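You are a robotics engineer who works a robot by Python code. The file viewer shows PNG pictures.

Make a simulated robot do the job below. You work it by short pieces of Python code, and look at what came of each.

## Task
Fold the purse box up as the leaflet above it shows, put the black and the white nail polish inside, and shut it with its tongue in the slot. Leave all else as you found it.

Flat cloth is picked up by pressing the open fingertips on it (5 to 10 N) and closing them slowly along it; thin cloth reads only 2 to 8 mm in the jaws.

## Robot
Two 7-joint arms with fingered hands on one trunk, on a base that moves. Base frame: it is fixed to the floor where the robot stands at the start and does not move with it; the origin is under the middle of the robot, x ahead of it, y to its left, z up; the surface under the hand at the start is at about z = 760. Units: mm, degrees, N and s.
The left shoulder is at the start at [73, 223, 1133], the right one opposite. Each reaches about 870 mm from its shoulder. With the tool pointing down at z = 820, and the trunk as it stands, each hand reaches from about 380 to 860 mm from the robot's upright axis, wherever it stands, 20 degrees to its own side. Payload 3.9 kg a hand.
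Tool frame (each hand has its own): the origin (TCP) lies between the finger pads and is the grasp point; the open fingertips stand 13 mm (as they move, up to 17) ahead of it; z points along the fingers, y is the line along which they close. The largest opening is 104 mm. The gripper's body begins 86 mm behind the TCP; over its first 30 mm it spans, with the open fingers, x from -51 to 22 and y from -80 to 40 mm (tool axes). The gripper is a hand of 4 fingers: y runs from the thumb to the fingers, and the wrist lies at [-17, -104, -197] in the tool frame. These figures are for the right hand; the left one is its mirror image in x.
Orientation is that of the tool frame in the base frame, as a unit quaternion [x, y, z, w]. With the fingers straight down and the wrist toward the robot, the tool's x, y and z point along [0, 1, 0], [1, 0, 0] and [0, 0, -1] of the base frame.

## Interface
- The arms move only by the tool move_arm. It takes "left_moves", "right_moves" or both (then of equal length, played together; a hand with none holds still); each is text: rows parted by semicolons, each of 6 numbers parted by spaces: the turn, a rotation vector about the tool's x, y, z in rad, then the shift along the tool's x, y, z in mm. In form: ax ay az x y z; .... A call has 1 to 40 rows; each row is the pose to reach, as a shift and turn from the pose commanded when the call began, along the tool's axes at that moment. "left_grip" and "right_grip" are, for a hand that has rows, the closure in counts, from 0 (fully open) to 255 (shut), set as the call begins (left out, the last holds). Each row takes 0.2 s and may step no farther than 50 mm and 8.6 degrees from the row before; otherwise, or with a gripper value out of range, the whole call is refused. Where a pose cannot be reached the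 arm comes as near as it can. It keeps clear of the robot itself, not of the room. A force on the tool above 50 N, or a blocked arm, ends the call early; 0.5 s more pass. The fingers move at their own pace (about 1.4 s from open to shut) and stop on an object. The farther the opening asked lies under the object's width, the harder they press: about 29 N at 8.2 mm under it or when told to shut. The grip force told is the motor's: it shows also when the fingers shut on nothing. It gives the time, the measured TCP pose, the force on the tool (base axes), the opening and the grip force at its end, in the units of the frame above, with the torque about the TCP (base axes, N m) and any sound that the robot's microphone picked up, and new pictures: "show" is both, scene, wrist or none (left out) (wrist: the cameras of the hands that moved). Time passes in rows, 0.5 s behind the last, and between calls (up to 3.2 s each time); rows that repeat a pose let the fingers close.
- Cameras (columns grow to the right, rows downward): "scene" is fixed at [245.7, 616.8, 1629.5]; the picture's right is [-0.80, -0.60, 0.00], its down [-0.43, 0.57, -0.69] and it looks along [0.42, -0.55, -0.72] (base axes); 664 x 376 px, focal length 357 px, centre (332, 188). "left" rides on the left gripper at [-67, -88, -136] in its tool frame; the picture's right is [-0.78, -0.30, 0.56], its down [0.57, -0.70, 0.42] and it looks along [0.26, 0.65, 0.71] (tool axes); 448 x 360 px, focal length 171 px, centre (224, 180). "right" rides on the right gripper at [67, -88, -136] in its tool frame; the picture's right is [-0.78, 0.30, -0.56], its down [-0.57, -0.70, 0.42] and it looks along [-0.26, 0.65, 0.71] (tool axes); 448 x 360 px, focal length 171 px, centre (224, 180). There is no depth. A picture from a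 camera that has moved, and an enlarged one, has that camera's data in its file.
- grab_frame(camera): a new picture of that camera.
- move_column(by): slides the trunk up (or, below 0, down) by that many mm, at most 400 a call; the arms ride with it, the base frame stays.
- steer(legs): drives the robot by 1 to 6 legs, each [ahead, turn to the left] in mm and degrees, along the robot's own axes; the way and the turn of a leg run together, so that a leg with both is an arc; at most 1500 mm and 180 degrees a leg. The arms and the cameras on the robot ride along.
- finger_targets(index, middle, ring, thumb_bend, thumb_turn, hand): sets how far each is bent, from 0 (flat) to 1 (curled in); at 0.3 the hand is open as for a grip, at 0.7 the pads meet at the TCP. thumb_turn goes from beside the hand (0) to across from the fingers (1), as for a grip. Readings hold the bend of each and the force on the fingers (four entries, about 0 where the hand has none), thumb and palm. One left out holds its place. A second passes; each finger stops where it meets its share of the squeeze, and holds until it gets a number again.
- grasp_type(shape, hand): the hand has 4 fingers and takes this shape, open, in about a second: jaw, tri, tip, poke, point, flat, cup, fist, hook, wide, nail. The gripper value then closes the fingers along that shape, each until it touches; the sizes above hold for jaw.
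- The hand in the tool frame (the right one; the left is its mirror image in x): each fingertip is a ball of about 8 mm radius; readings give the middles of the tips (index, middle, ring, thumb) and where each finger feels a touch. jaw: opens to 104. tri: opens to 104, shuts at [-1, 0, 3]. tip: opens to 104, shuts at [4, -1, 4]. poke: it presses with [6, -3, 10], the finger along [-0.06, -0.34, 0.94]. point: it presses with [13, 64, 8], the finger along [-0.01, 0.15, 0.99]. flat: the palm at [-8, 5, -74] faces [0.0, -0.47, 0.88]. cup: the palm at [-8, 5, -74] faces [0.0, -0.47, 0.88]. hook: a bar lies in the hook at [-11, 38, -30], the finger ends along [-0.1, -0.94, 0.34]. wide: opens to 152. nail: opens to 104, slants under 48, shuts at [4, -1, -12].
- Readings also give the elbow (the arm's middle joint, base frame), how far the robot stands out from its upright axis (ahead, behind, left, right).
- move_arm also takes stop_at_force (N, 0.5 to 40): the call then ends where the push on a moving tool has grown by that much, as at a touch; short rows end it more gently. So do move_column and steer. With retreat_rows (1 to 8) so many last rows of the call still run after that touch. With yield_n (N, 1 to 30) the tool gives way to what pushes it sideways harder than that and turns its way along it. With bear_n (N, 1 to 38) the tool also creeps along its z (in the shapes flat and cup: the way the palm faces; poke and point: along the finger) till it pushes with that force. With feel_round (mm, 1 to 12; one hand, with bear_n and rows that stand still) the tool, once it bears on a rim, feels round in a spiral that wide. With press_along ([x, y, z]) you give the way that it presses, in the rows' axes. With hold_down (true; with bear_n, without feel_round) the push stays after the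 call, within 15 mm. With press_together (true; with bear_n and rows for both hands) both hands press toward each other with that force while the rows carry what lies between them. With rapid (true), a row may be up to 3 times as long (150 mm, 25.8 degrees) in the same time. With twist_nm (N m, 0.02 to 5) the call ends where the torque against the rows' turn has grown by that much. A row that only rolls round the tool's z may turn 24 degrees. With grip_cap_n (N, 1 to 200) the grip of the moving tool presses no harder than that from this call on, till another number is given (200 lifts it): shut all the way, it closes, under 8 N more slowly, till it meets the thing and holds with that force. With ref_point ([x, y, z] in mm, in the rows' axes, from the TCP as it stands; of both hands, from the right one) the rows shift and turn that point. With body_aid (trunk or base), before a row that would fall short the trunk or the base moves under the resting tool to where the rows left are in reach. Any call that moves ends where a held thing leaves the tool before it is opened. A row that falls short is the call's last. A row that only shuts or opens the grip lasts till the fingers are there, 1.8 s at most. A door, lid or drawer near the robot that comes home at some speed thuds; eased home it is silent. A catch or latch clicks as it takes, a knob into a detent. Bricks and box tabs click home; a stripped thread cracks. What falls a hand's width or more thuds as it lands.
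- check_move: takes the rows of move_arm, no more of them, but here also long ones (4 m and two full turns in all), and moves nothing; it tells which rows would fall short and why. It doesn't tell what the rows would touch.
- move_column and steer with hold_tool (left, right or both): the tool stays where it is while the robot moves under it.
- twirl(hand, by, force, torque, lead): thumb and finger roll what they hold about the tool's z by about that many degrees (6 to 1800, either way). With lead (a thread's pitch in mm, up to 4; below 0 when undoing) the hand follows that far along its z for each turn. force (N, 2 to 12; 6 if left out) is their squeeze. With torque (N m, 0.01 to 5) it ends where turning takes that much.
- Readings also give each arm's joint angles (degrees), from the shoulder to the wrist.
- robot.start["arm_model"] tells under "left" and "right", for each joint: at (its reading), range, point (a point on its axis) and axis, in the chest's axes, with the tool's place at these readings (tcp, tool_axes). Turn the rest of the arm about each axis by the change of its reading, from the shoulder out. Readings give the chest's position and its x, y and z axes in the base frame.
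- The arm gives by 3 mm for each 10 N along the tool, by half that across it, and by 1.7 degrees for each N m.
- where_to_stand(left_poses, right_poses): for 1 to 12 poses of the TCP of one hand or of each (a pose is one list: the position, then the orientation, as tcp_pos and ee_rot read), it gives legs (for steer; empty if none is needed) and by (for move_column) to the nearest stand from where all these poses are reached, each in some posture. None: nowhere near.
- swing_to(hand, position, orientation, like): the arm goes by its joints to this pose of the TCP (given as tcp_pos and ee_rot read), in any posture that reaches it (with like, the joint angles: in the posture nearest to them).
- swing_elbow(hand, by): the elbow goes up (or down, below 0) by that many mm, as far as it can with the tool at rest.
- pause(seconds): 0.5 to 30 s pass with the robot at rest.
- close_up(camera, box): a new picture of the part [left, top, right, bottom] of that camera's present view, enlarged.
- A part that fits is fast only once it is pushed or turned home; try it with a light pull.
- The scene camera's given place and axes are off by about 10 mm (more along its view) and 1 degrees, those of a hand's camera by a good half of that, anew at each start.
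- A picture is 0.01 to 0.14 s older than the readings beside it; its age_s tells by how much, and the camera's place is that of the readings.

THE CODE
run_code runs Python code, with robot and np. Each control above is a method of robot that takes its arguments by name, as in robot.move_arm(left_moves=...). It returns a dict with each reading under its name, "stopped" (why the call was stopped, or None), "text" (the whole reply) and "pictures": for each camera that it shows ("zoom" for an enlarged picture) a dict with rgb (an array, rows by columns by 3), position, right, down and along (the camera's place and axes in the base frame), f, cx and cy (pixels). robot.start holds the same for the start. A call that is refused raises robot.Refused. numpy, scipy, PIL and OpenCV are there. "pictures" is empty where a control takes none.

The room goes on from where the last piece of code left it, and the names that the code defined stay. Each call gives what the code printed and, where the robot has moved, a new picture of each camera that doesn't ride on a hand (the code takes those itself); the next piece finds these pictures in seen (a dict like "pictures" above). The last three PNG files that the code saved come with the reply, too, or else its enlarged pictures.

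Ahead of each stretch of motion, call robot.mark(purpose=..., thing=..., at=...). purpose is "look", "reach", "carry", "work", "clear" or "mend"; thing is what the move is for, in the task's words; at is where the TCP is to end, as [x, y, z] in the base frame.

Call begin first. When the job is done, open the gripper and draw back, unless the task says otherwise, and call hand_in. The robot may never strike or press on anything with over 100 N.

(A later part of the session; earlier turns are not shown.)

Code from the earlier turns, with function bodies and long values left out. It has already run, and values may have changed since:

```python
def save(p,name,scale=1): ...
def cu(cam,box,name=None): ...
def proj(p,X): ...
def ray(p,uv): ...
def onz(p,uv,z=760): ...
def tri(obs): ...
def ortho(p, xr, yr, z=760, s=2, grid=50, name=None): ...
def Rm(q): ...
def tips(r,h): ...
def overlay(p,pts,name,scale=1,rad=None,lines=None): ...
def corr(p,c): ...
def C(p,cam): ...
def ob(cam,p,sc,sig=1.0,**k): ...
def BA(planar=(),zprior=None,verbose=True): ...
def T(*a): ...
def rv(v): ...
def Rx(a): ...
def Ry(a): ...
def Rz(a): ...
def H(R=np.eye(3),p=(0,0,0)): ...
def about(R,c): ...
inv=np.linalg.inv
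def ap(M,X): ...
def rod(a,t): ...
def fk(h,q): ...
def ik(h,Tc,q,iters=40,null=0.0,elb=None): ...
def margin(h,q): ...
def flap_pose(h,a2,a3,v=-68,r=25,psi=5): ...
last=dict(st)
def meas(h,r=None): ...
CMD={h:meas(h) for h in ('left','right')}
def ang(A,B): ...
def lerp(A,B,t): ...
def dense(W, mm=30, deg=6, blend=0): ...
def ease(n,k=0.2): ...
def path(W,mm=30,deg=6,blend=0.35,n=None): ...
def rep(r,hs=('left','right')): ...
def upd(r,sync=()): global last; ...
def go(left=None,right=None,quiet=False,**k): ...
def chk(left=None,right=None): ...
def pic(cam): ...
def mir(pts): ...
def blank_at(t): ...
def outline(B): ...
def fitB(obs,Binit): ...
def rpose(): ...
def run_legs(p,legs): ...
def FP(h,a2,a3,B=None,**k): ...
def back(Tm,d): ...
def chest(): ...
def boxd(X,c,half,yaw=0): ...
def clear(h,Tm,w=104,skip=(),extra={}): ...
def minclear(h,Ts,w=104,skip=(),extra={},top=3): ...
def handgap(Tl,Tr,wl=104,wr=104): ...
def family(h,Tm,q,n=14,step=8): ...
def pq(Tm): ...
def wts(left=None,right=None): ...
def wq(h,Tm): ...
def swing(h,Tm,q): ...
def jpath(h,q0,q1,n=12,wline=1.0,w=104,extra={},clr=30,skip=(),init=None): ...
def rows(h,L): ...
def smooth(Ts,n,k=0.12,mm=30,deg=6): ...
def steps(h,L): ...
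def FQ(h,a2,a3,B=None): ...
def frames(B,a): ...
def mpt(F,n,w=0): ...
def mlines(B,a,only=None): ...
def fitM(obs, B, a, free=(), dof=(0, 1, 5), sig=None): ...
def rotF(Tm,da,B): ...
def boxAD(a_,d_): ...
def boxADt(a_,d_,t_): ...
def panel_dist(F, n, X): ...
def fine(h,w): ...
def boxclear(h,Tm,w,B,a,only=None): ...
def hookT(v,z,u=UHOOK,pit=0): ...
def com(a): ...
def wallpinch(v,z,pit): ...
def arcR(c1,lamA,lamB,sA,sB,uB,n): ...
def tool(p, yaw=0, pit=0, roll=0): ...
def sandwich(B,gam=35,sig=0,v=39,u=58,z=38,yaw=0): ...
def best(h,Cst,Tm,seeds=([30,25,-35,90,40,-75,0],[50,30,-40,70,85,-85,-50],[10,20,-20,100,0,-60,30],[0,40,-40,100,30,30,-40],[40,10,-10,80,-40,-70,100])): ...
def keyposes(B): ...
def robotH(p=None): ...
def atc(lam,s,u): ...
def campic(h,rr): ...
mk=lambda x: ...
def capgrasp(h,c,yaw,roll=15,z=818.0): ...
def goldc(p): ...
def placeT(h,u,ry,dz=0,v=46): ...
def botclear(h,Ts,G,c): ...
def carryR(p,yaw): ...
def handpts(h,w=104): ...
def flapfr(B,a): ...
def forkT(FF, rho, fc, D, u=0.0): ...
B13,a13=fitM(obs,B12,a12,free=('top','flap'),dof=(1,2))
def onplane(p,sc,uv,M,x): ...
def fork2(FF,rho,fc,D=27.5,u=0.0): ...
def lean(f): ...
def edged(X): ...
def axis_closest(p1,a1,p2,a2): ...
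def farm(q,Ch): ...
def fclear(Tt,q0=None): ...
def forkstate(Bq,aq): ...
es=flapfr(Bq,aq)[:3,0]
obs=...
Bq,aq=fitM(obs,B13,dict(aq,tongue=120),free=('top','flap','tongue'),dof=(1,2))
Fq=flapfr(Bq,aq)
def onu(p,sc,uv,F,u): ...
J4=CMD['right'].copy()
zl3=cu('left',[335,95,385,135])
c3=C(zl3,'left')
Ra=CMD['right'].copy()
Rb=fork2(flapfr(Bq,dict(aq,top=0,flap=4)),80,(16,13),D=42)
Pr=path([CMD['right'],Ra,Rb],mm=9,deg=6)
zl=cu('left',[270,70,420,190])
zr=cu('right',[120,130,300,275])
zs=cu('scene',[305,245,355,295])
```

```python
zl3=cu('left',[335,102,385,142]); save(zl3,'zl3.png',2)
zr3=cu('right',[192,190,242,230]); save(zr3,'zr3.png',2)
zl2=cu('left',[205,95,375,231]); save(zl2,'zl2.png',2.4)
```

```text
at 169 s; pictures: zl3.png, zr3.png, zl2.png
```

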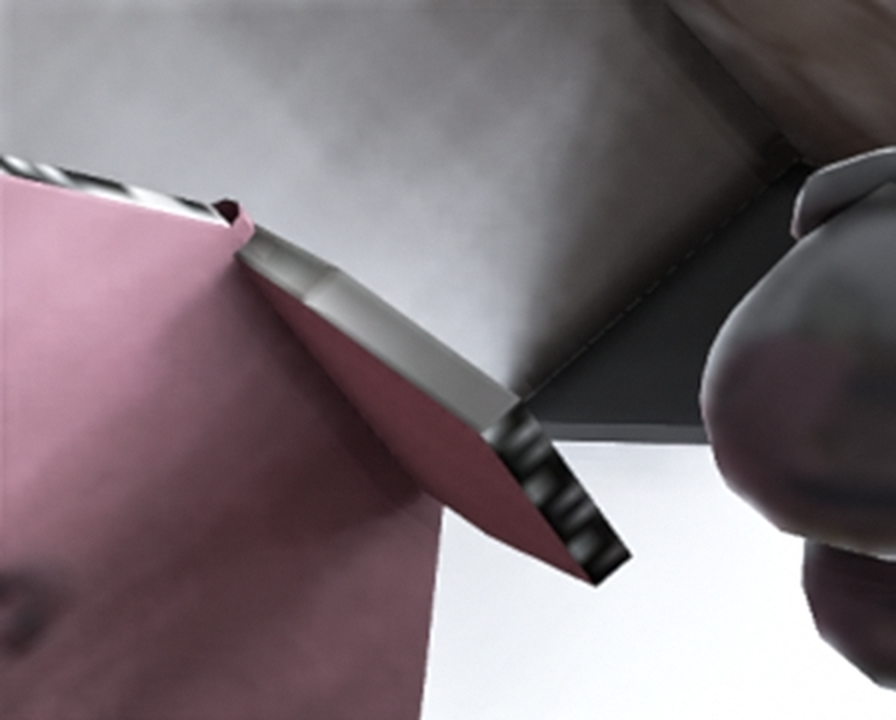

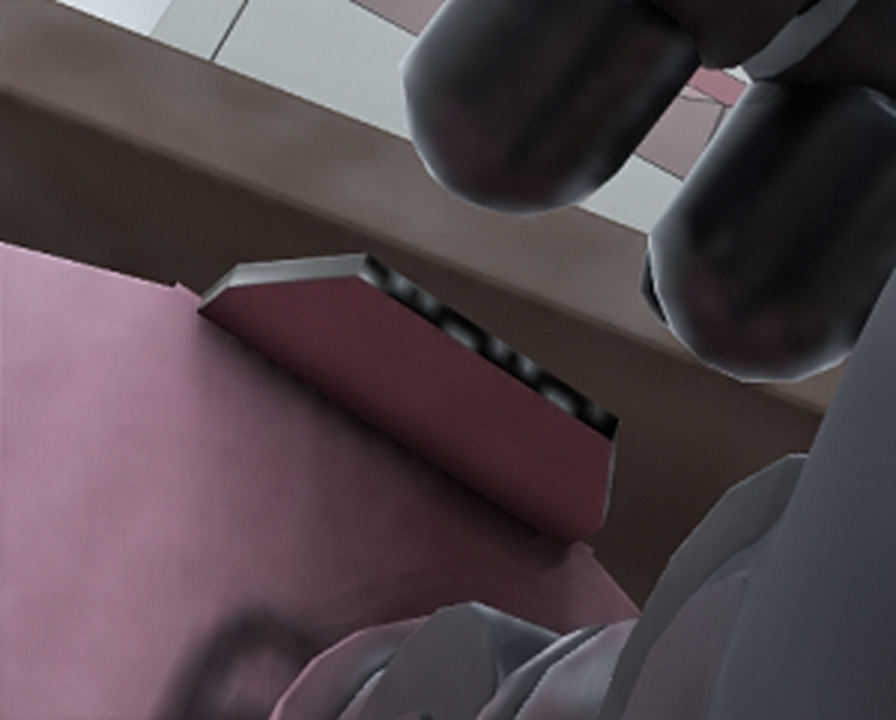

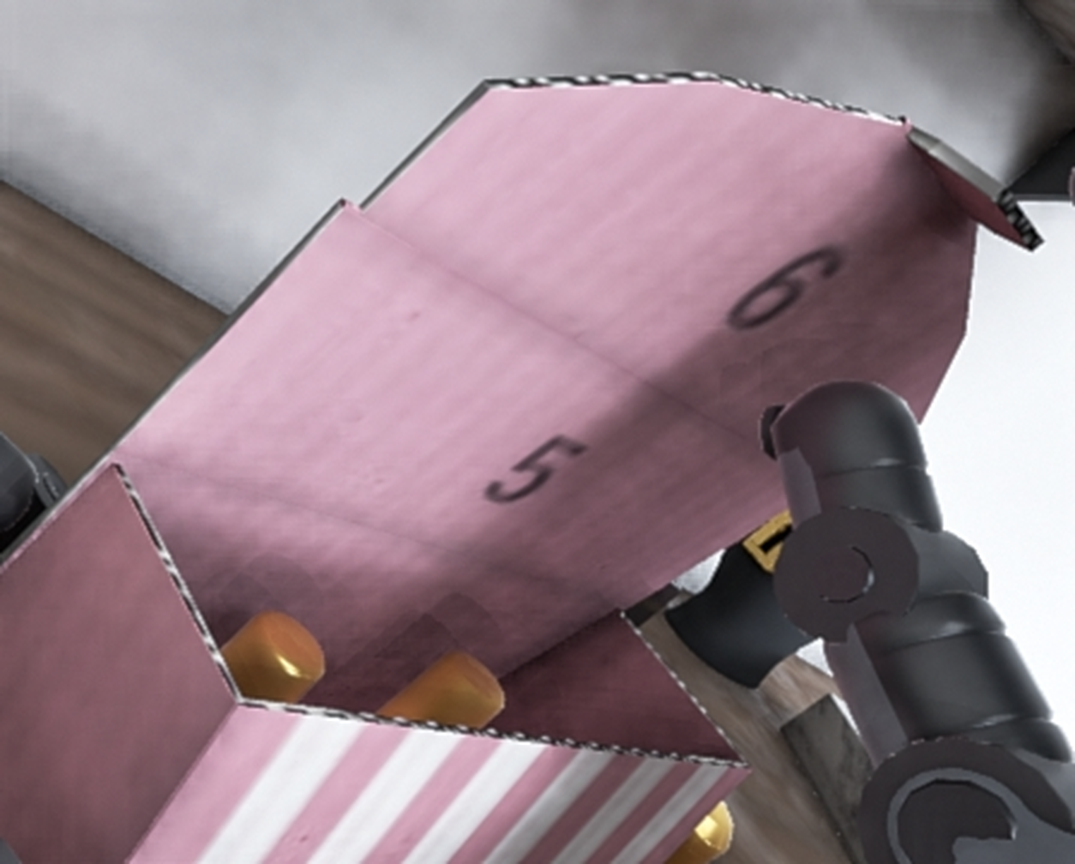

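```python
cl3=C(zl3,'left'); cr3=C(zr3,'right'); cl2=C(zl2,'left'); cr=C(zr,'right')
Pn={}
for n,a_,b_ in [('base_in',(cl3,2,(235,253)),(cr3,2,(198,311))),('sh_in',(cl3,2,(305,303)),(cr3,2,(231,284))),('tipL_in',(cl3,2,(481,432)),(cr3,2,(359,277))),('tipL_out',(cl3,2,(520,399)),(cr3,2,(365,254))),
                ('tipR_in',(cl3,2,(595,586)),(cr3,2,(613,440))),('tipR_out',(cl3,2,(632,556)),(cr3,2,(618,420))),('shR_in',(cl3,2,(493,535)),(cr3,2,(605,527))),('flapend_in',(cl3,2,(231,224)),(cr3,2,(174,288))),
                ('p6L',(cl2,2.4,(494,88)),(cr,2,(110,332))),('p6L2',(cl2,2.4,(723,82)),(cr,2,(260,339))),('p5Lin',(cl2,2.4,(359,209)),(cr,2,(44,414))),('p5L',(cl2,2.4,(345,201)),(cr,2,(28,407))),('p6R',(cl2,2.4,(920,420)),(cr,2,(678,668)))]:
    X,e=T(a_,b_); Pn[n]=X; print(n,np.round(ap(inv(Bq),[X])[0],1),e)
obs=[(cl2,2.4,dict(p6L=(494,88,0.9),p6L2=(723,82,0.9),p5L=(345,201,0.9),p6R2=(966,332,0.9),fLot=(114,463),cLt=(241,702),cRt=(748,767),fRot=(622,611),p4L=(118,447,0.9))),
     (cr,2,dict(p6L=(110,332,0.9),p6L2=(260,339,0.9),p5L=(28,407,0.9),p6R=(678,668,0.9))),
     (cl3,2,dict(tgL=(481,432,0.9),tgR=(595,586,0.9))),(cr3,2,dict(tgL=(359,277,0.9),tgR=(613,440,0.9)))]
B14,a14=fitM(obs,Bq,dict(aq,tongue=85,top=0,flap=3),free=('top','flap','tongue'),dof=(0,1,2,5))
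Fq=flapfr(B14,a14)
for n,X in Pn.items(): print(n,np.round(ap(inv(Fq),[X])[0],1))
```

```text
base_in [ 44.5  13.9 180.9] [1.0, 1.0]
sh_in [ 40.   14.1 180.7] [1.1, 1.1]
tipL_in [ 32.1   9.  180.7] [1.1, 1.1]
tipL_out [ 32.    9.2 182.5] [1.0, 1.0]
tipR_in [ 31.6 -11.4 180.8] [1.1, 1.1]
tipR_out [ 31.6 -11.5 182.6] [1.0, 1.0]
shR_in [ 39.5 -17.  180.9] [1.0, 1.0]
flapend_in [ 44.5  16.  181.5] [1.0, 1.0]
p6L [ 50.3  75.  155.6] [0.6, 0.6]
p6L2 [ 46.5  49.5 170.5] [0.6, 0.6]
p5Lin [ 54.7  75.5 136.6] [0.9, 0.9]
p5L [ 54.6  78.3 136.5] [0.6, 0.6]
p6R [ 48.4 -79.8 155.8] [1.1, 1.1]
pose [472.1 263.2 762.7] rpy [ 0.   0.  21.7] {'L': 90.0, 'R': 90.0, 'front': 100.0, 'back': 101.9, 'top': -3.6, 'flap': 3.4, 'tongue': 79.5} res [ 0.5  0.4  0.1  0.1  0.7  0.8  1.6  1.2  1.8 -0.4  0.4 -0.9  1.1 -0.5  0.  -0.8 -0.6  1.6 -0.5  1.1 -1.   0.5 -0.4  1.3 -2.  -0.8  0.7 -0.2  1.1  0.2 -2.
  0.3 -1.4  0.6]
base_in [-0.5 14.3 -0.4]
sh_in [ 0.2 14.3  4. ]
tipL_in [ 1.8  9.  11.6]
tipL_out [ 3.5  9.2 11.3]
tipR_in [  1.8 -11.4  11.4]
tipR_out [  3.5 -11.5  11. ]
shR_in [  0.2 -16.8   3.4]
flapend_in [-0.  16.4 -0.5]
p6L [-26.1  75.6   0.9]
p6L2 [-10.9  49.9   0.8]
p5Lin [-45.6  76.1   0.5]
p5L [-45.7  79.    0.6]
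p6R [-26.5 -79.3  -2. ]
at 169 s; pictures: none, as the robot has not moved
```

```python
F14=flapfr(B14,a14)
def thumbT(FF,rho,tc,D,u=0.0):
    r_=np.radians(rho); y=np.array([np.sin(r_),0,-np.cos(r_)]); z=-np.array([np.cos(r_),0,np.sin(r_)]); R=np.array([np.cross(y,z),y,z]).T
    return FF@H(R,(tc[0],u,tc[1]))@H(p=(0.5,D/2,-3))
print(np.round(ap(inv(F14),tips(last,'right')),1))
V1=thumbT(F14,62,(-6,29),30); V2=thumbT(F14,28,(17,22),22); V3=thumbT(F14,6,(15,12.5),22); V4=thumbT(F14,6,(-7,13),22)
Pv=path([CMD['right'],V1,V2,V3],mm=16,deg=7.5)
print(len(Pv))
for i,K in enumerate(Pv+[V4]):
    w=[20,10][i] if i<2 else 6
    D=w+15.5; tp=ap(inv(F14)@K,[(8,D/2,4),(0,-D/2,3),(0,-D/2-3.3,13.5)])
    print(np.round(ap(inv(B14),[K[:3,3]]),0),np.round(tp[:,[0,2]],0).tolist(),boxclear('right',K,w,B14,a14,only=['flap','tongue']),minclear('right',[K],w)[:2],fclear(K)[:3:2])
print(chk(None,Pv+[V4])['text'][:80])
```

```text
[[ 12.8  10.4  23.3]
 [ 12.3 -10.1  22.6]
 [ 13.7 -29.6  25.1]
 [-30.7   0.6  27.9]]
13
[[ 15.   1. 169.]] [[12.0, 23.0], [-23.0, 29.0], [-28.0, 19.0]] {'flap': 17.3, 'tongue': 6.3} [('table', 55), ('pink', 100)] (56.5, [23, 19, -66, 84, -106, -85, 113])
[[ 15.   1. 172.]] [[10.0, 22.0], [-15.0, 28.0], [-21.0, 18.0]] {'flap': 15.2, 'tongue': 3.8} [('table', 71), ('pink', 108)] (71.6, [21, 19, -65, 88, -103, -82, 110])
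[[ 16.   1. 177.]] [[11.0, 20.0], [-9.0, 27.0], [-15.0, 18.0]] {'flap': 14.1, 'tongue': 3.5} [('table', 97), ('pink', 122)] (97.9, [19, 19, -64, 93, -97, -79, 103])
[[ 17.   1. 182.]] [[15.0, 17.0], [-4.0, 27.0], [-11.0, 19.0]] {'flap': 14.0, 'tongue': 5.3} [('table', 126), ('pink', 137)] (127.4, [16, 17, -62, 99, -91, -75, 96])
[[ 18.   1. 187.]] [[18.0, 13.0], [1.0, 26.0], [-8.0, 19.0]] {'flap': 14.1, 'tongue': 6.5} [('pink', 153), ('table', 153)] (157.4, [14, 15, -60, 103, -84, -73, 88])
[[ 20.   1. 191.]] [[20.0, 10.0], [5.0, 25.0], [-5.0, 19.0]] {'flap': 14.5, 'tongue': 5.8} [('shelf', 164), ('pink', 168)] (188.0, [13, 12, -58, 107, -77, -72, 79])
[[ 21.   1. 195.]] [[23.0, 7.0], [9.0, 24.0], [-1.0, 20.0]] {'flap': 15.4, 'tongue': 6.2} [('shelf', 158), ('pink', 171)] (219.1, [12, 8, -56, 110, -69, -73, 70])
[[ 23.   1. 198.]] [[24.0, 4.0], [13.0, 23.0], [3.0, 20.0]] {'flap': 16.3, 'tongue': 7.6} [('shelf', 150), ('leaflet', 173)] (249.9, [12, 3, -54, 112, -62, -76, 61])
[[ 26.   1. 201.]] [[24.0, 1.0], [16.0, 21.0], [5.0, 19.0]] {'flap': 16.1, 'tongue': 8.4} [('shelf', 142), ('leaflet', 164)] (278.1, [14, -1, -51, 113, -54, -81, 54])
[[ 29.   0. 200.]] [[22.0, -3.0], [16.0, 18.0], [5.0, 18.0]] {'flap': 14.0, 'tongue': 7.4} [('shelf', 133), ('leaflet', 155)] (302.2, [16, -5, -48, 113, -48, -86, 48])
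[[ 33.   0. 199.]] [[19.0, -6.0], [16.0, 15.0], [5.0, 16.0]] {'flap': 11.6, 'tongue': 5.8} [('shelf', 125), ('leaflet', 146)] (321.7, [19, -9, -44, 111, -42, -91, 44])
[[ 36.   0. 199.]] [[17.0, -8.0], [15.0, 13.0], [4.0, 15.0]] {'flap': 10.6, 'tongue': 5.1} [('shelf', 118), ('leaflet', 138)] (332.9, [21, -11, -41, 110, -39, -94, 42])
[[ 37.   0. 199.]] [[16.0, -9.0], [15.0, 12.0], [4.0, 14.0]] {'flap': 10.4, 'tongue': 4.9} [('shelf', 114), ('leaflet', 135)] (337.0, [22, -11, -40, 110, -38, -96, 41])
[[ 41.   1. 177.]] [[-6.0, -9.0], [-7.0, 13.0], [-18.0, 15.0]] {'flap': 0.0, 'tongue': -4.8} [('shelf', 115), ('leaflet', 137)] (313.8, [20, -9, -41, 109, -37, -93, 43])
every row is in reach
right fingertips at the last pose, as now bent (base frame): [[527.0, 295.0, 942.0], [534.0, 276.0, 942.0], [541.0, 258.0, 945.0], [492.0, 270.0, 930.0]]
every row is in reach
right fingertips at the last pose, as now bent (base frame
at 169 s; pictures: scene
```

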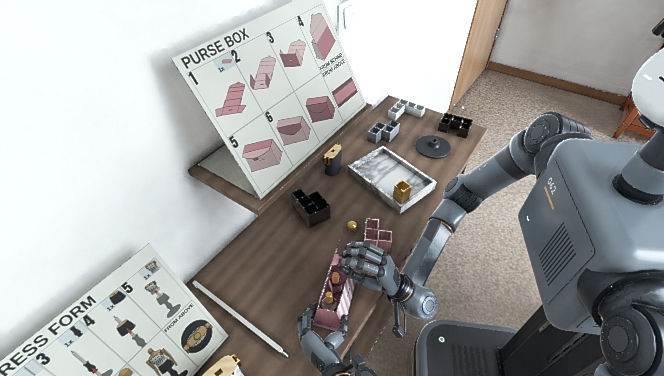

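```python
V1=thumbT(F14,62,(-3,31),30)
Pv=path([CMD['right'],V1,V2,V3],mm=16,deg=7.8)
robot.mark(purpose='reach',thing='purse box tongue and flap, from above',at=[float(x) for x in V3[:3,3]])
r=go(right=Pv,right_grip=240)
print(np.round(ap(inv(F14),tips(last,'right')),1),last['right_fingertips'])
zl=cu('left',[300,70,410,158]); save(zl,'zl.png',2)
zr=cu('right',[120,130,300,275]); save(zr,'zr.png',2)
zs=cu('scene',[300,235,370,305]); save(zs,'zs.png',1.5)
```

```text
t 171.6 stopped: None {}
  right pos [506.1 277.4 961.4] dcmd [0.  0.2 0.1] dang 0.3 F [0.5, -0.1, 0.5] T [-0.01, 0.02, 0.03] w 5.7 gf 0.1 ff [0.0, 0.0, 0.1, 0.0, 0.0, 0.1] q [29, 0, -45, 112, -27, -101, 51]
  | right joints allow a turn about the tool's z of: [20.0, -270.0]
[[ 16.4   8.9  -8.5]
 [ 16.  -10.  -10. ]
 [ 19.1 -29.8  -9.3]
 [ 16.5  -0.   12.8]] [[8.3, 9.9, 3.9], [-10.6, 11.4, 4.4], [-30.4, 11.0, 1.2], [-0.7, -11.3, 1.5]]
at 172 s; pictures: scene, zl.png, zr.png, zs.png
```

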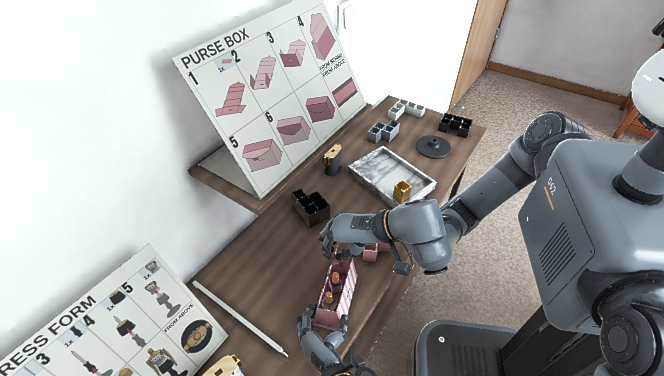

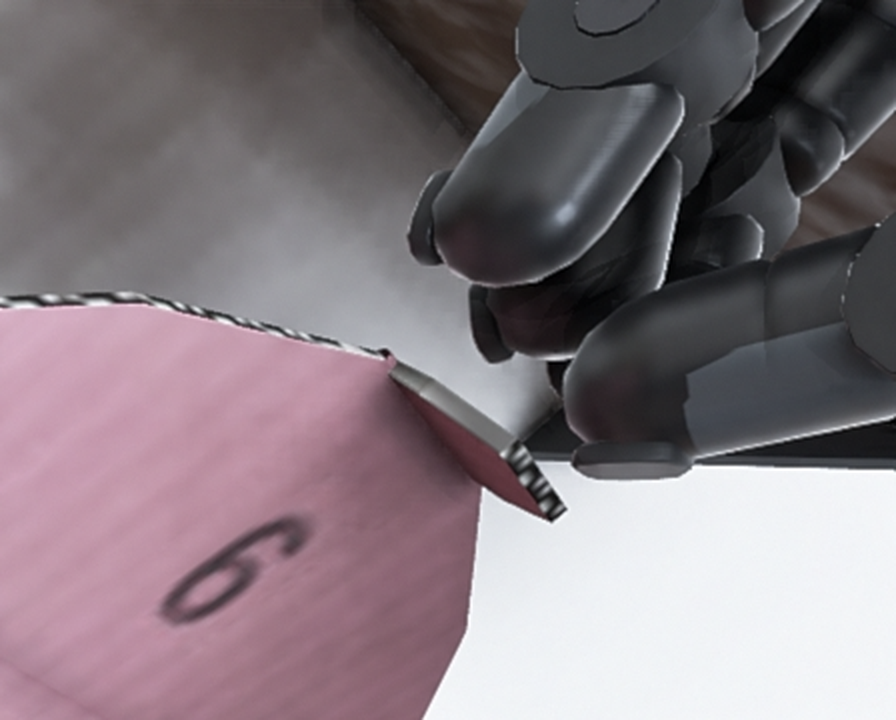

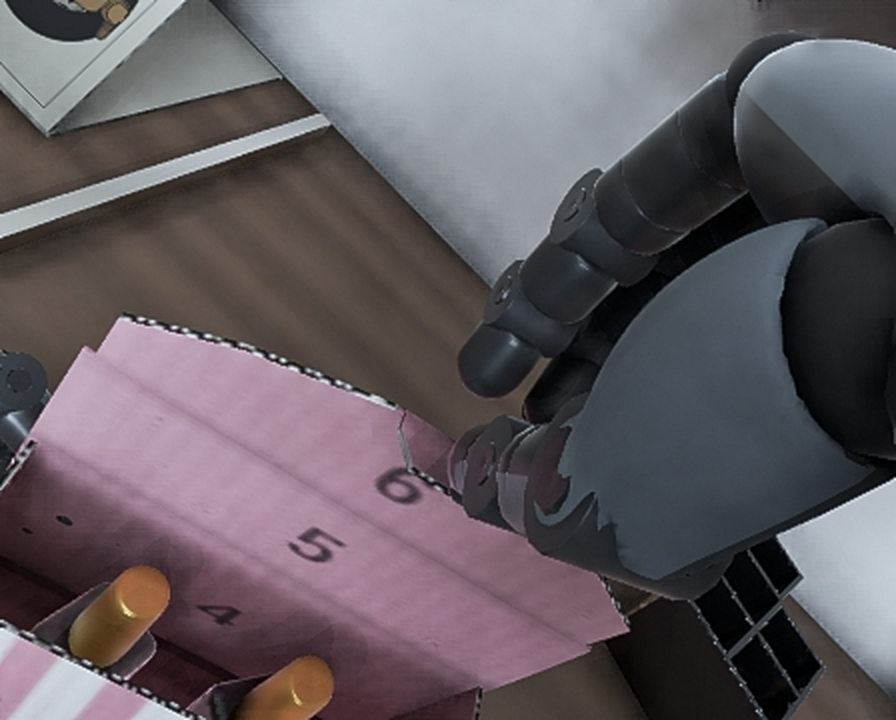

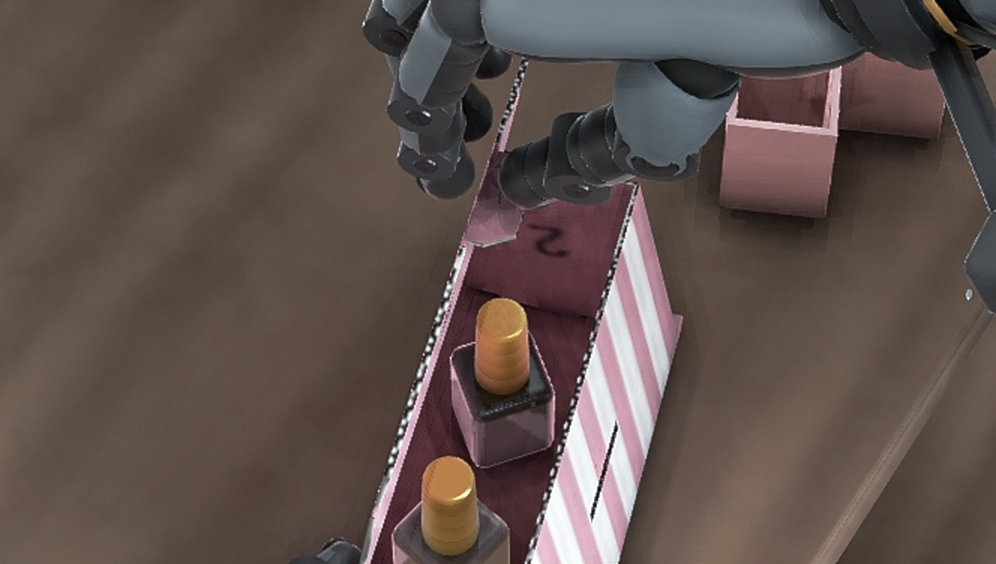

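```python
robot.mark(purpose='work',thing='purse box tongue, folded in (step 5)',at=[float(x) for x in V4[:3,3]])
r=go(right=[lerp(V3,V4,t) for t in (0.3,0.55,0.8,1)],stop_at_force=10)
print(np.round(ap(inv(F14),tips(last,'right')),1),last['right_fingertips'],last.get('right_touch'))
zl=cu('left',[300,90,410,178]); save(zl,'zl.png',2)
zl3=cu('left',[330,102,380,142]); save(zl3,'zl3.png',2)
zr=cu('right',[120,130,300,275]); save(zr,'zr.png',2)
```

```text
t 173.0 stopped: None {}
  right pos [509.7 278.6 941.1] dcmd [-0.1 -0.1  1.4] dang 0.5 F [-0.1, -0.1, 2.3] T [0.01, 0.02, 0.0] w 4.0 gf 0.1 ff [0.4, 0.4, 0.1, 0.0, 2.6, 0.1] q [28, 3, -47, 112, -26, -99, 55]
  | right joints allow a turn about the tool's z of: [30.0, -270.0]
[[ -4.7   8.4  -9.4]
 [ -4.7 -10.2  -9.6]
 [ -1.6 -30.   -8.7]
 [ -5.6   0.7  14.4]] [[8.0, 11.1, 4.5], [-10.6, 11.4, 4.4], [-30.4, 11.0, 1.2], [0.2, -12.6, 2.8]] [[7.9, 3.9, 3.3], [-11.9, 3.5, 2.9], None, [-0.1, -7.2, 8.1]]
at 173 s; pictures: scene, zl.png, zl3.png, zr.png
```

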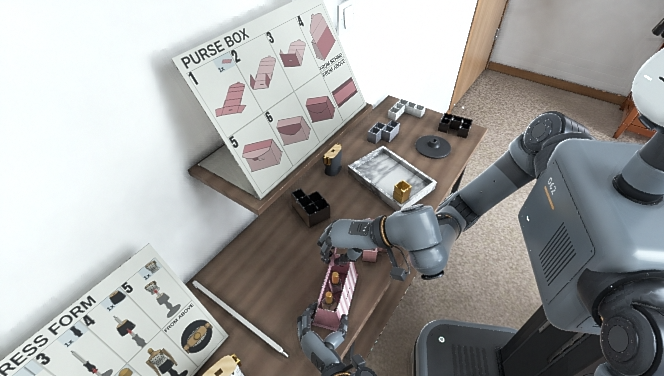

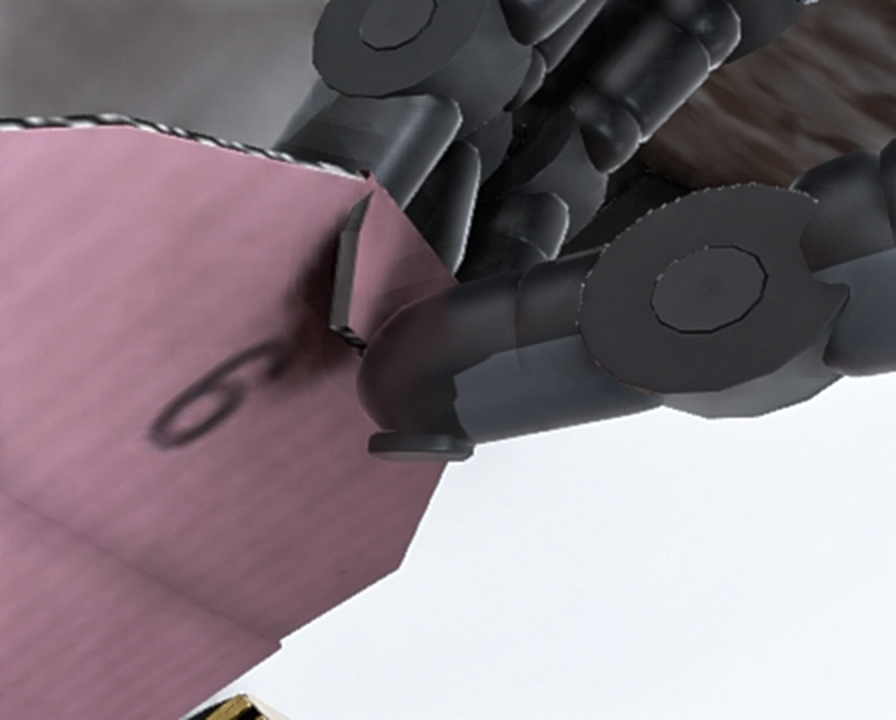

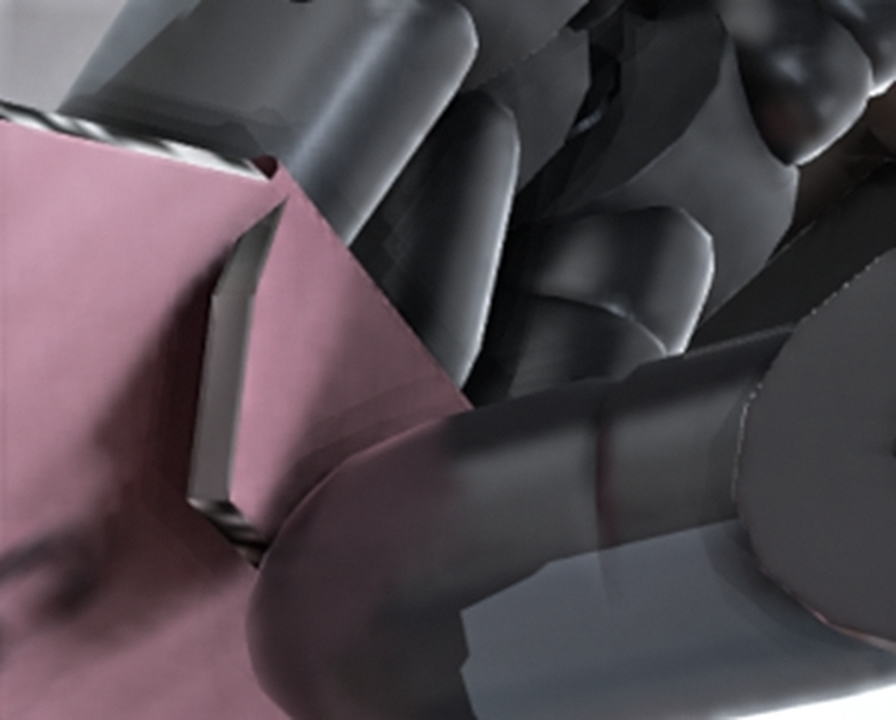

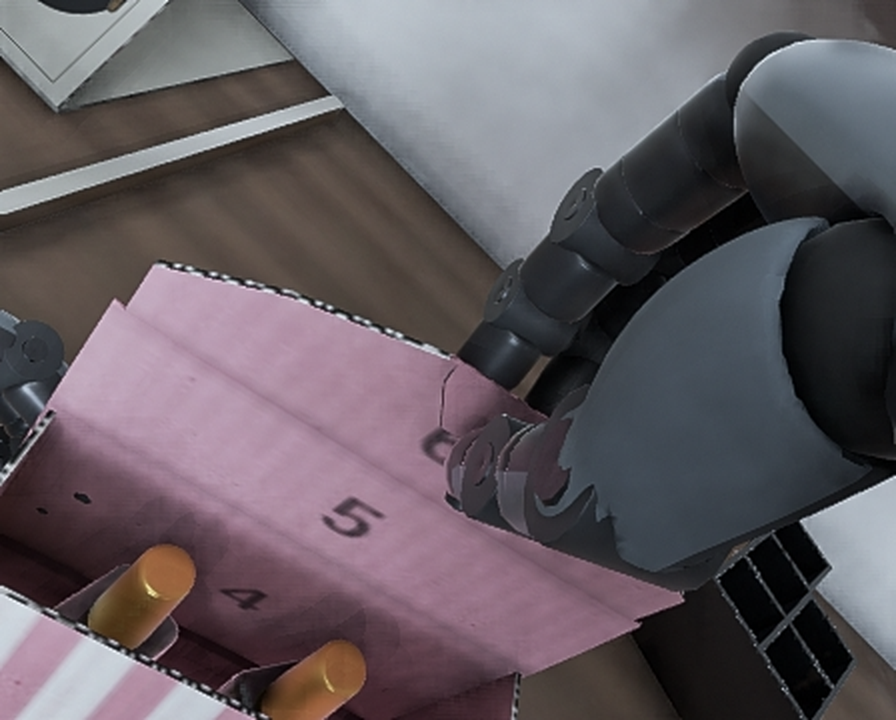

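```python
c3=C(zl3,'left')
obs=[(C(zl,'left'),2,dict(p6L2=(137,126,0.9),p6R2=(448,459,0.9),p6R=(400,568,0.9),p5R=(282,646,0.9))),
     (C(zr,'right'),2,dict(p6L=(154,264,0.9),p5L=(116,299,0.9),p6R=(683,603,0.9),p5R=(640,627,0.9),p4L=(52,406,0.9),tgL=(441,430,-0.9))),
     (c3,2,dict(tgL=(209,498),tgLb=(270,180,0)))]
Bq,aq=fitM(obs,B14,dict(a14,tongue=140),free=('top','flap','tongue'),dof=(1,2))
Fq=flapfr(Bq,aq)
b=onu(c3,2,(243,293),Fq,15.5); pts_={n:onu(c3,2,uv,Fq,u) for n,uv,u in [('base',(262,210),15.5),('sh',(233,294),15.5),('tipL',(209,498),10.5),('flapend',(270,180),16)]}
print({k:np.round(v,1) for k,v in pts_.items()})
d=pts_['tipL']-pts_['base']; print(np.degrees(np.arctan2(d[2],d[0])))
```

```text
pose [472.3 262.6 761.2] rpy [ 0.   0.  21.7] {'L': 90.0, 'R': 90.0, 'front': 100.0, 'back': 101.9, 'top': -6.1, 'flap': 3.5, 'tongue': 140.6} res [-0.7  1.5  1.1  1.2  0.2  2.3  0.5  2.7  1.  -0.8 -0.  -0.1  0.1 -2.4 -0.2 -2.1 -0.6 -1.2  1.  -3.3  0.7  0.3  0.6  1.6]
{'base': array([-0.4, 15.5, -1.1]), 'sh': array([-3.4, 15.5,  1.6]), 'tipL': array([-9.5, 10.5,  6.8]), 'flapend': array([ 0.6, 16. , -1.8])}
139.1278475669974
at 173 s; pictures: none, as the robot has not moved
```

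```python
es=F14[:3,0]
V5=CMD['right'].copy(); V5[:3,3]-=2.0*es
r=go(right=[V5])
zl3=cu('left',[330,102,380,142]); c3=C(zl3,'left'); save(zl3,'zl3.png',1.5); zmax=zl3
V6=V5@H(p=(0,-9.5,1.5))
robot.mark(purpose='work',thing='purse box lid: thumb off the tongue, fingers behind the flap',at=[float(x) for x in V6[:3,3]])
r=go(right=[lerp(V5,V6,0.6),V6],right_grip=190)
print(np.round(ap(inv(F14),tips(last,'right')),1),last['right_fingertips'],last.get('right_touch'))
zl=cu('left',[300,90,410,178]); save(zl,'zl.png',2)
zr=cu('right',[120,130,300,275]); save(zr,'zr.png',2)
```

```text
t 173.7 stopped: None {}
  right pos [510.2 279.7 938.4] dcmd [0.1 0.8 0.7] dang 0.3 F [0.1, -0.5, 2.1] T [-0.04, -0.02, 0.0] w 10.0 gf 8.4 ff [0.1, 0.3, 0.5, 0.0, 1.5, 0.0] q [28, 3, -47, 111, -26, -99, 55]
  | right joints allow a turn about the tool's z of: [30.0, -270.0]
t 174.6 stopped: None {}
  right pos [502.4 276.2 933.1] dcmd [ 0.2  0.5 -0.3] dang 0.3 F [0.3, -0.2, 0.8] T [-0.05, 0.0, 0.0] w 20.7 gf 0.1 ff [0.0, 0.0, 0.1, 0.1, 0.0, 0.0] q [27, 3, -48, 112, -27, -99, 55]
  | right joints allow a turn about the tool's z of: [30.0, -270.0]
[[ -9.    8.8  -5.6]
 [ -9.3 -10.8  -6. ]
 [ -7.3 -30.5  -6.8]
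 [-12.1   1.4  29.7]] [[7.9, 16.7, 3.1], [-11.7, 17.1, 3.5], [-31.3, 18.1, 1.6], [0.5, -18.7, 2.3]] None
at 175 s; pictures: scene, zl3.png, zl.png, zr.png
```

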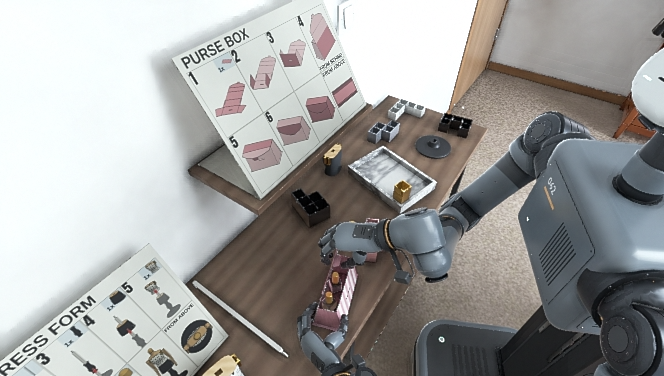

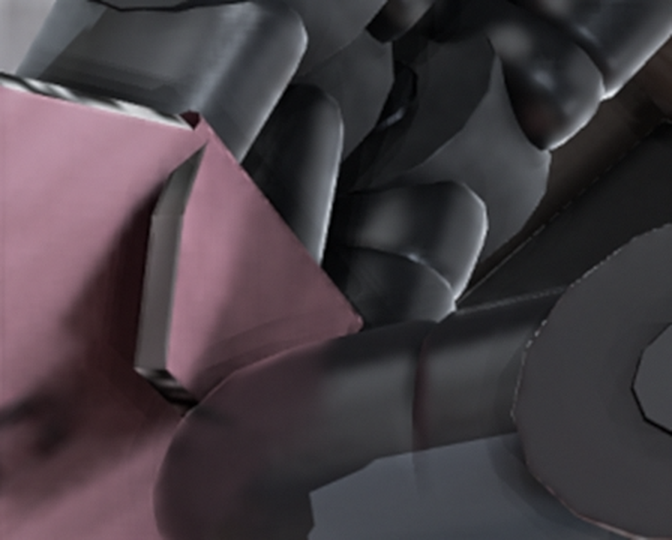

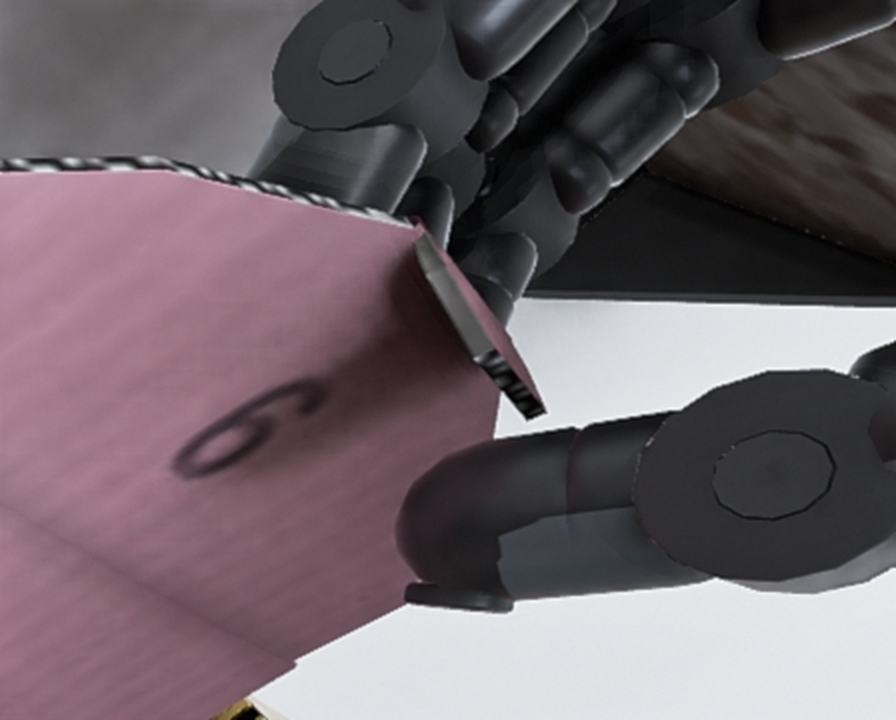

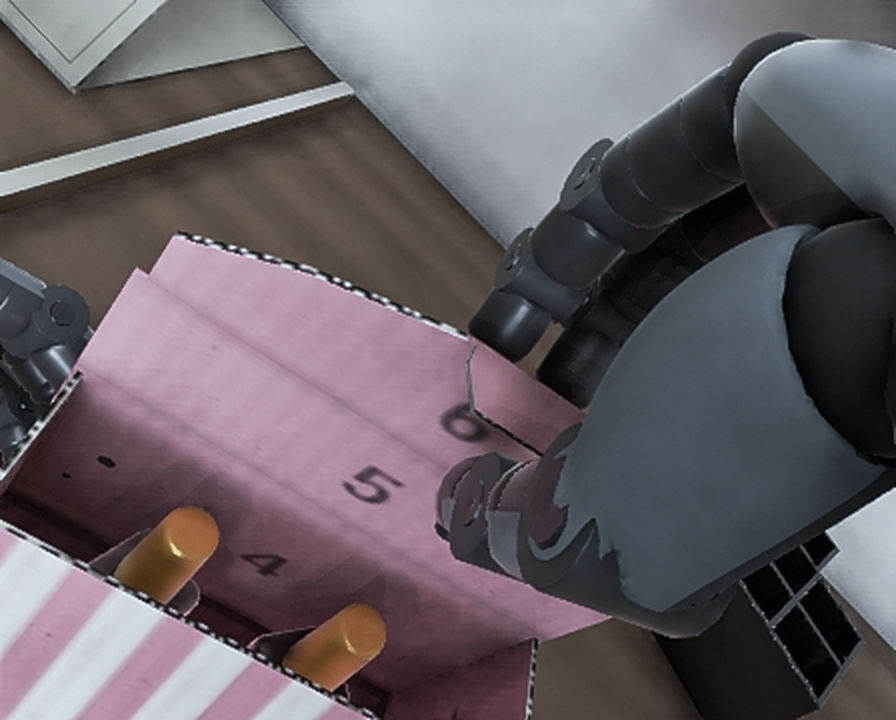

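```python
zl3=cu('left',[338,108,388,148]); save(zl3,'zl3.png',2)
zr3=cu('right',[200,188,250,228]); save(zr3,'zr3.png',2)
zl2=cu('left',[205,100,380,275]); save(zl2,'zl2.png',2.6)
```

```text
at 175 s; pictures: zl3.png, zr3.png, zl2.png
```

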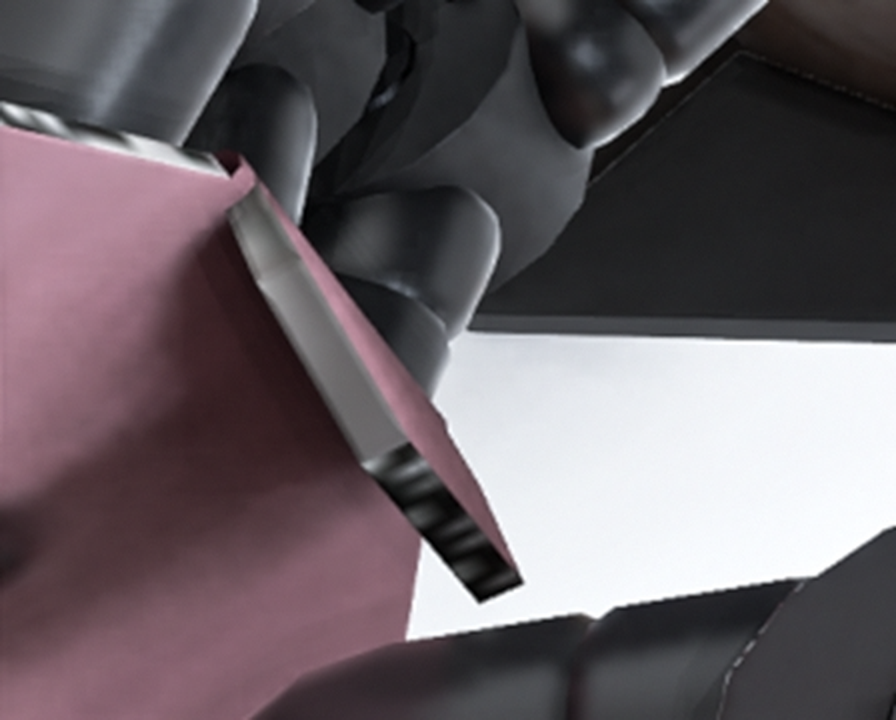

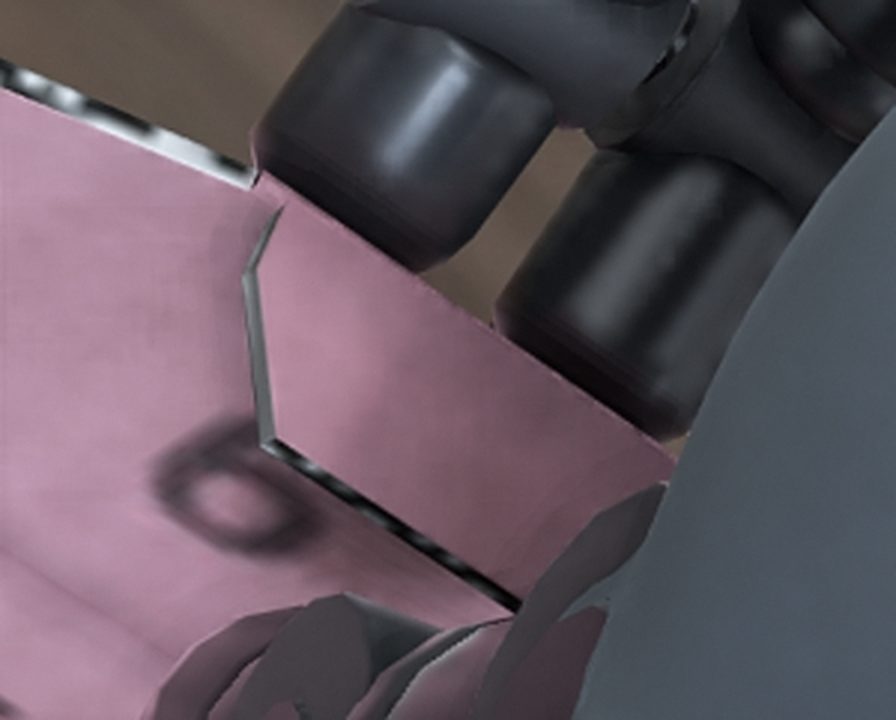

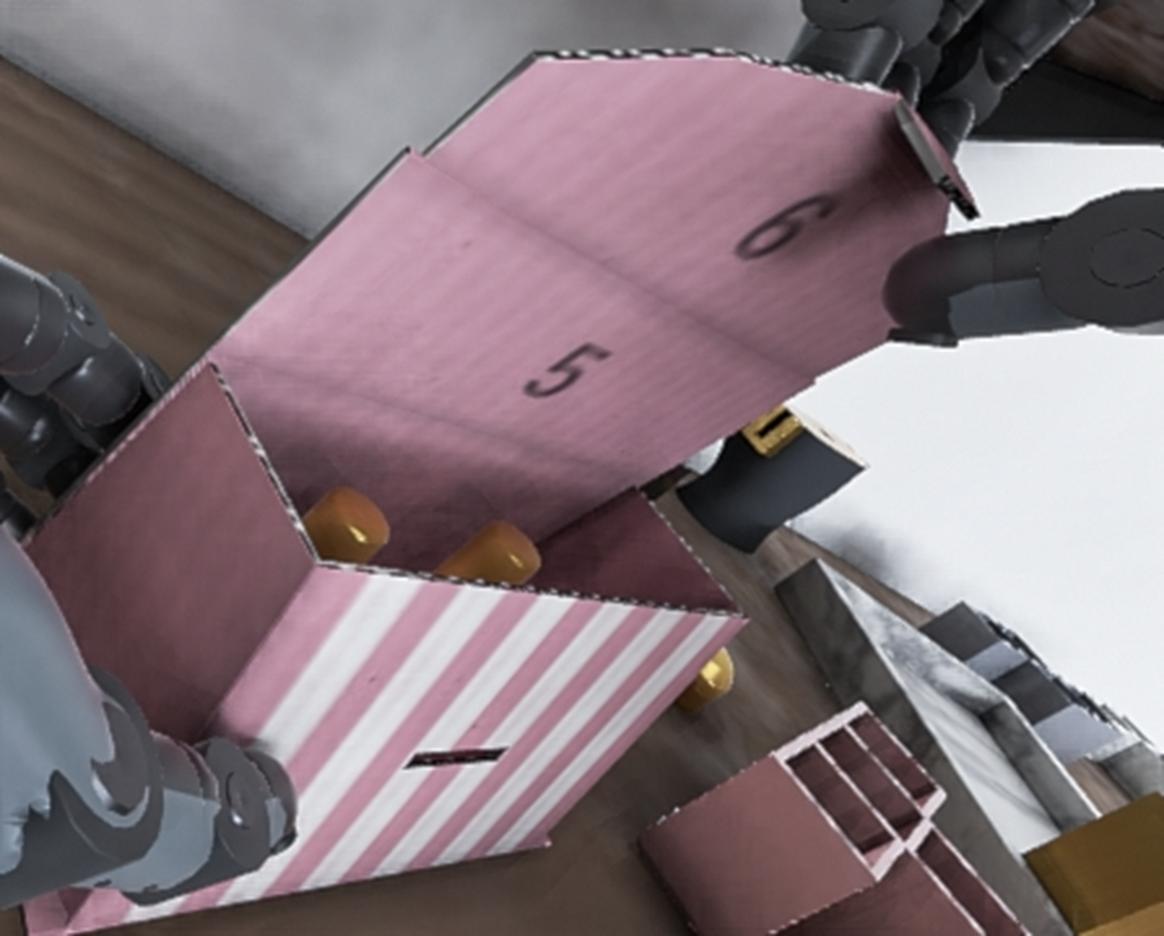

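```python
cl3=C(zl3,'left'); cr3=C(zr3,'right'); cl2=C(zl2,'left'); cr=C(zr,'right')
Pn={}
for n,a_,b_ in [('sh_in',(cl3,2,(259,281)),(cr3,2,(244,276))),('sh_out',(cl3,2,(300,260)),(cr3,2,(256,271))),('tipL_in',(cl3,2,(362,465)),(cr3,2,(260,446))),('tipL_out',(cl3,2,(409,441)),(cr3,2,(275,437))),
                ('flapend_in',(cl3,2,(230,178)),(cr3,2,(250,190))),
                ('p6L',(cl2,2.6,(541,58)),(cr,2,(174,236))),('p5Lin',(cl2,2.6,(424,156)),(cr,2,(148,275))),('p5L',(cl2,2.6,(411,149)),(cr,2,(137,267))),('fLot',(cl2,2.6,(212,364)),(cr,2,(79,371))),('fRot',(cl2,2.6,(637,488)),(cr,2,(534,640)))]:
    X,e=T(a_,b_); Pn[n]=X; print(n,np.round(ap(inv(B14),[X])[0],1),e)
obs=[(cl2,2.6,dict(p6L=(541,58,0.9),p6L2=(742,59,0.9),p5L=(411,149,0.9),p5R=(816,381,0.9),fLot=(212,364),cLt=(318,563),cRt=(747,618),fRot=(637,488),bFR=(550,845),s3_b=(414,753,-0.9),s3_a=(405,768,-0.9),s3_d=(509,747,-0.9),s3_c=(497,762,-0.9))),
     (cr,2,dict(p6L=(174,236,0.9),p5L=(137,267,0.9),fLot=(79,371),fRot=(534,640))),
     (cl3,2,dict(tgL=(385,453),tgR=(501,593),tgLb=(232,172))),(cr3,2,dict(tgL=(267,441),tgLb=(254,182)))]
B15,a15=fitM(obs,B14,dict(a14,tongue=100),free=('top','flap','tongue','back'),dof=(0,1,2,5))
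Fq=flapfr(B15,a15)
for n,X in Pn.items(): print(n,np.round(ap(inv(Fq),[X])[0],1))
print('left only:',{n:np.round(onu(cl3,2,uv,Fq,u)[[0,2]],1) for n,uv,u in [('base_in',(228,211),15.5),('base_out',(257,184),15.5),('sh_in',(259,281),15.5),('tipL_in',(362,465),10.5),('tipL_out',(409,441),10.5),('tipR_in',(479,603),-10.5),('tipR_out',(523,582),-10.5),('flapend',(230,178),16.3)]})
Ff=frames(B15,a15)['front']
def onw(p,sc,uv,F,w):
    d=p['along']+p['right']*(uv[0]/sc-p['cx'])/p['f']+p['down']*(uv[1]/sc-p['cy'])/p['f']
    o=ap(inv(F),[p['position']])[0]; d=F[:3,:3].T@d; return o+d*(w-o[2])/d[2]
print('slot on front',[np.round(onw(cl2,2.6,uv,Ff,-0.9)[:2],1) for uv in [(414,753),(405,768),(509,747),(497,762),(316,567),(748,621),(545,592),(400,862)]])
```

```text
sh_in [ 33.5  16.6 174.9] [0.5, 0.5]
sh_out [ 32.8  16.7 176.3] [0.6, 0.6]
tipL_in [ 26.1  11.6 171.8] [0.6, 0.6]
tipL_out [ 25.5  11.8 173.4] [0.6, 0.6]
flapend_in [ 37.1  18.7 177.3] [0.5, 0.5]
p6L [ 42.4  76.8 152.7] [0.4, 0.4]
p5Lin [ 47.9  77.  134.2] [0.3, 0.3]
p5L [ 48.   79.8 134.2] [0.2, 0.2]
fLot [55.8 78.2 85.5] [0.4, 0.4]
fRot [ 56.4 -72.7  84.5] [0.9, 0.9]
pose [469.7 263.9 762.1] rpy [ 0.   0.  22.1] {'L': 90.0, 'R': 90.0, 'front': 100.0, 'back': 104.6, 'top': -11.0, 'flap': 12.9, 'tongue': 100.7} res [-0.6  0.3 -0.9 -0.2 -0.8  0.2  0.1  0.6  0.4  0.3 -0.2  0.8  0.9  0.6  0.4 -0.4 -0.7 -0.8 -0.   0.8 -0.8  0.9 -0.1  0.8 -0.3  0.6 -0.  -0.6 -0.3 -0.4  1.2
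 -0.3  1.2 -2.2 -0.1  0.1  0.2  0.5  1.5  0.5 -0.2 -1.2  1.2  0.2]
sh_in [-2.4 14.8  4. ]
sh_out [-0.8 14.8  4.3]
tipL_in [-3.3  9.9 12. ]
tipL_out [-1.5 10.  12.2]
flapend_in [-1.1 16.9 -0.1]
p6L [-26.2  74.9   1.4]
p5Lin [-45.6  75.1   1.4]
p5L [-45.7  77.8   1.2]
fLot [-94.5  76.2   7.7]
fRot [-95.3 -74.7   8.4]
left only: {'base_in': array([-1.6, -0. ]), 'base_out': array([-0.3, -0.4]), 'sh_in': array([-2.1,  3.8]), 'tipL_in': array([-3. , 11.7]), 'tipL_out': array([-1.2, 11.8]), 'tipR_in': array([-3. , 11.1]), 'tipR_out': array([-1.2, 11.2]), 'flapend': array([-0.9, -1. ])}
slot on front [array([-45.4,  17.5]), array([-40.8,  16.2]), array([-45.4, -15.3]), array([-40.4, -15.9]), array([-88.4,  76.9]), array([-87.9, -71.2]), array([-89. ,  18.9]), array([ -5.1, -12.9])]
at 175 s; pictures: none, as the robot has not moved
```

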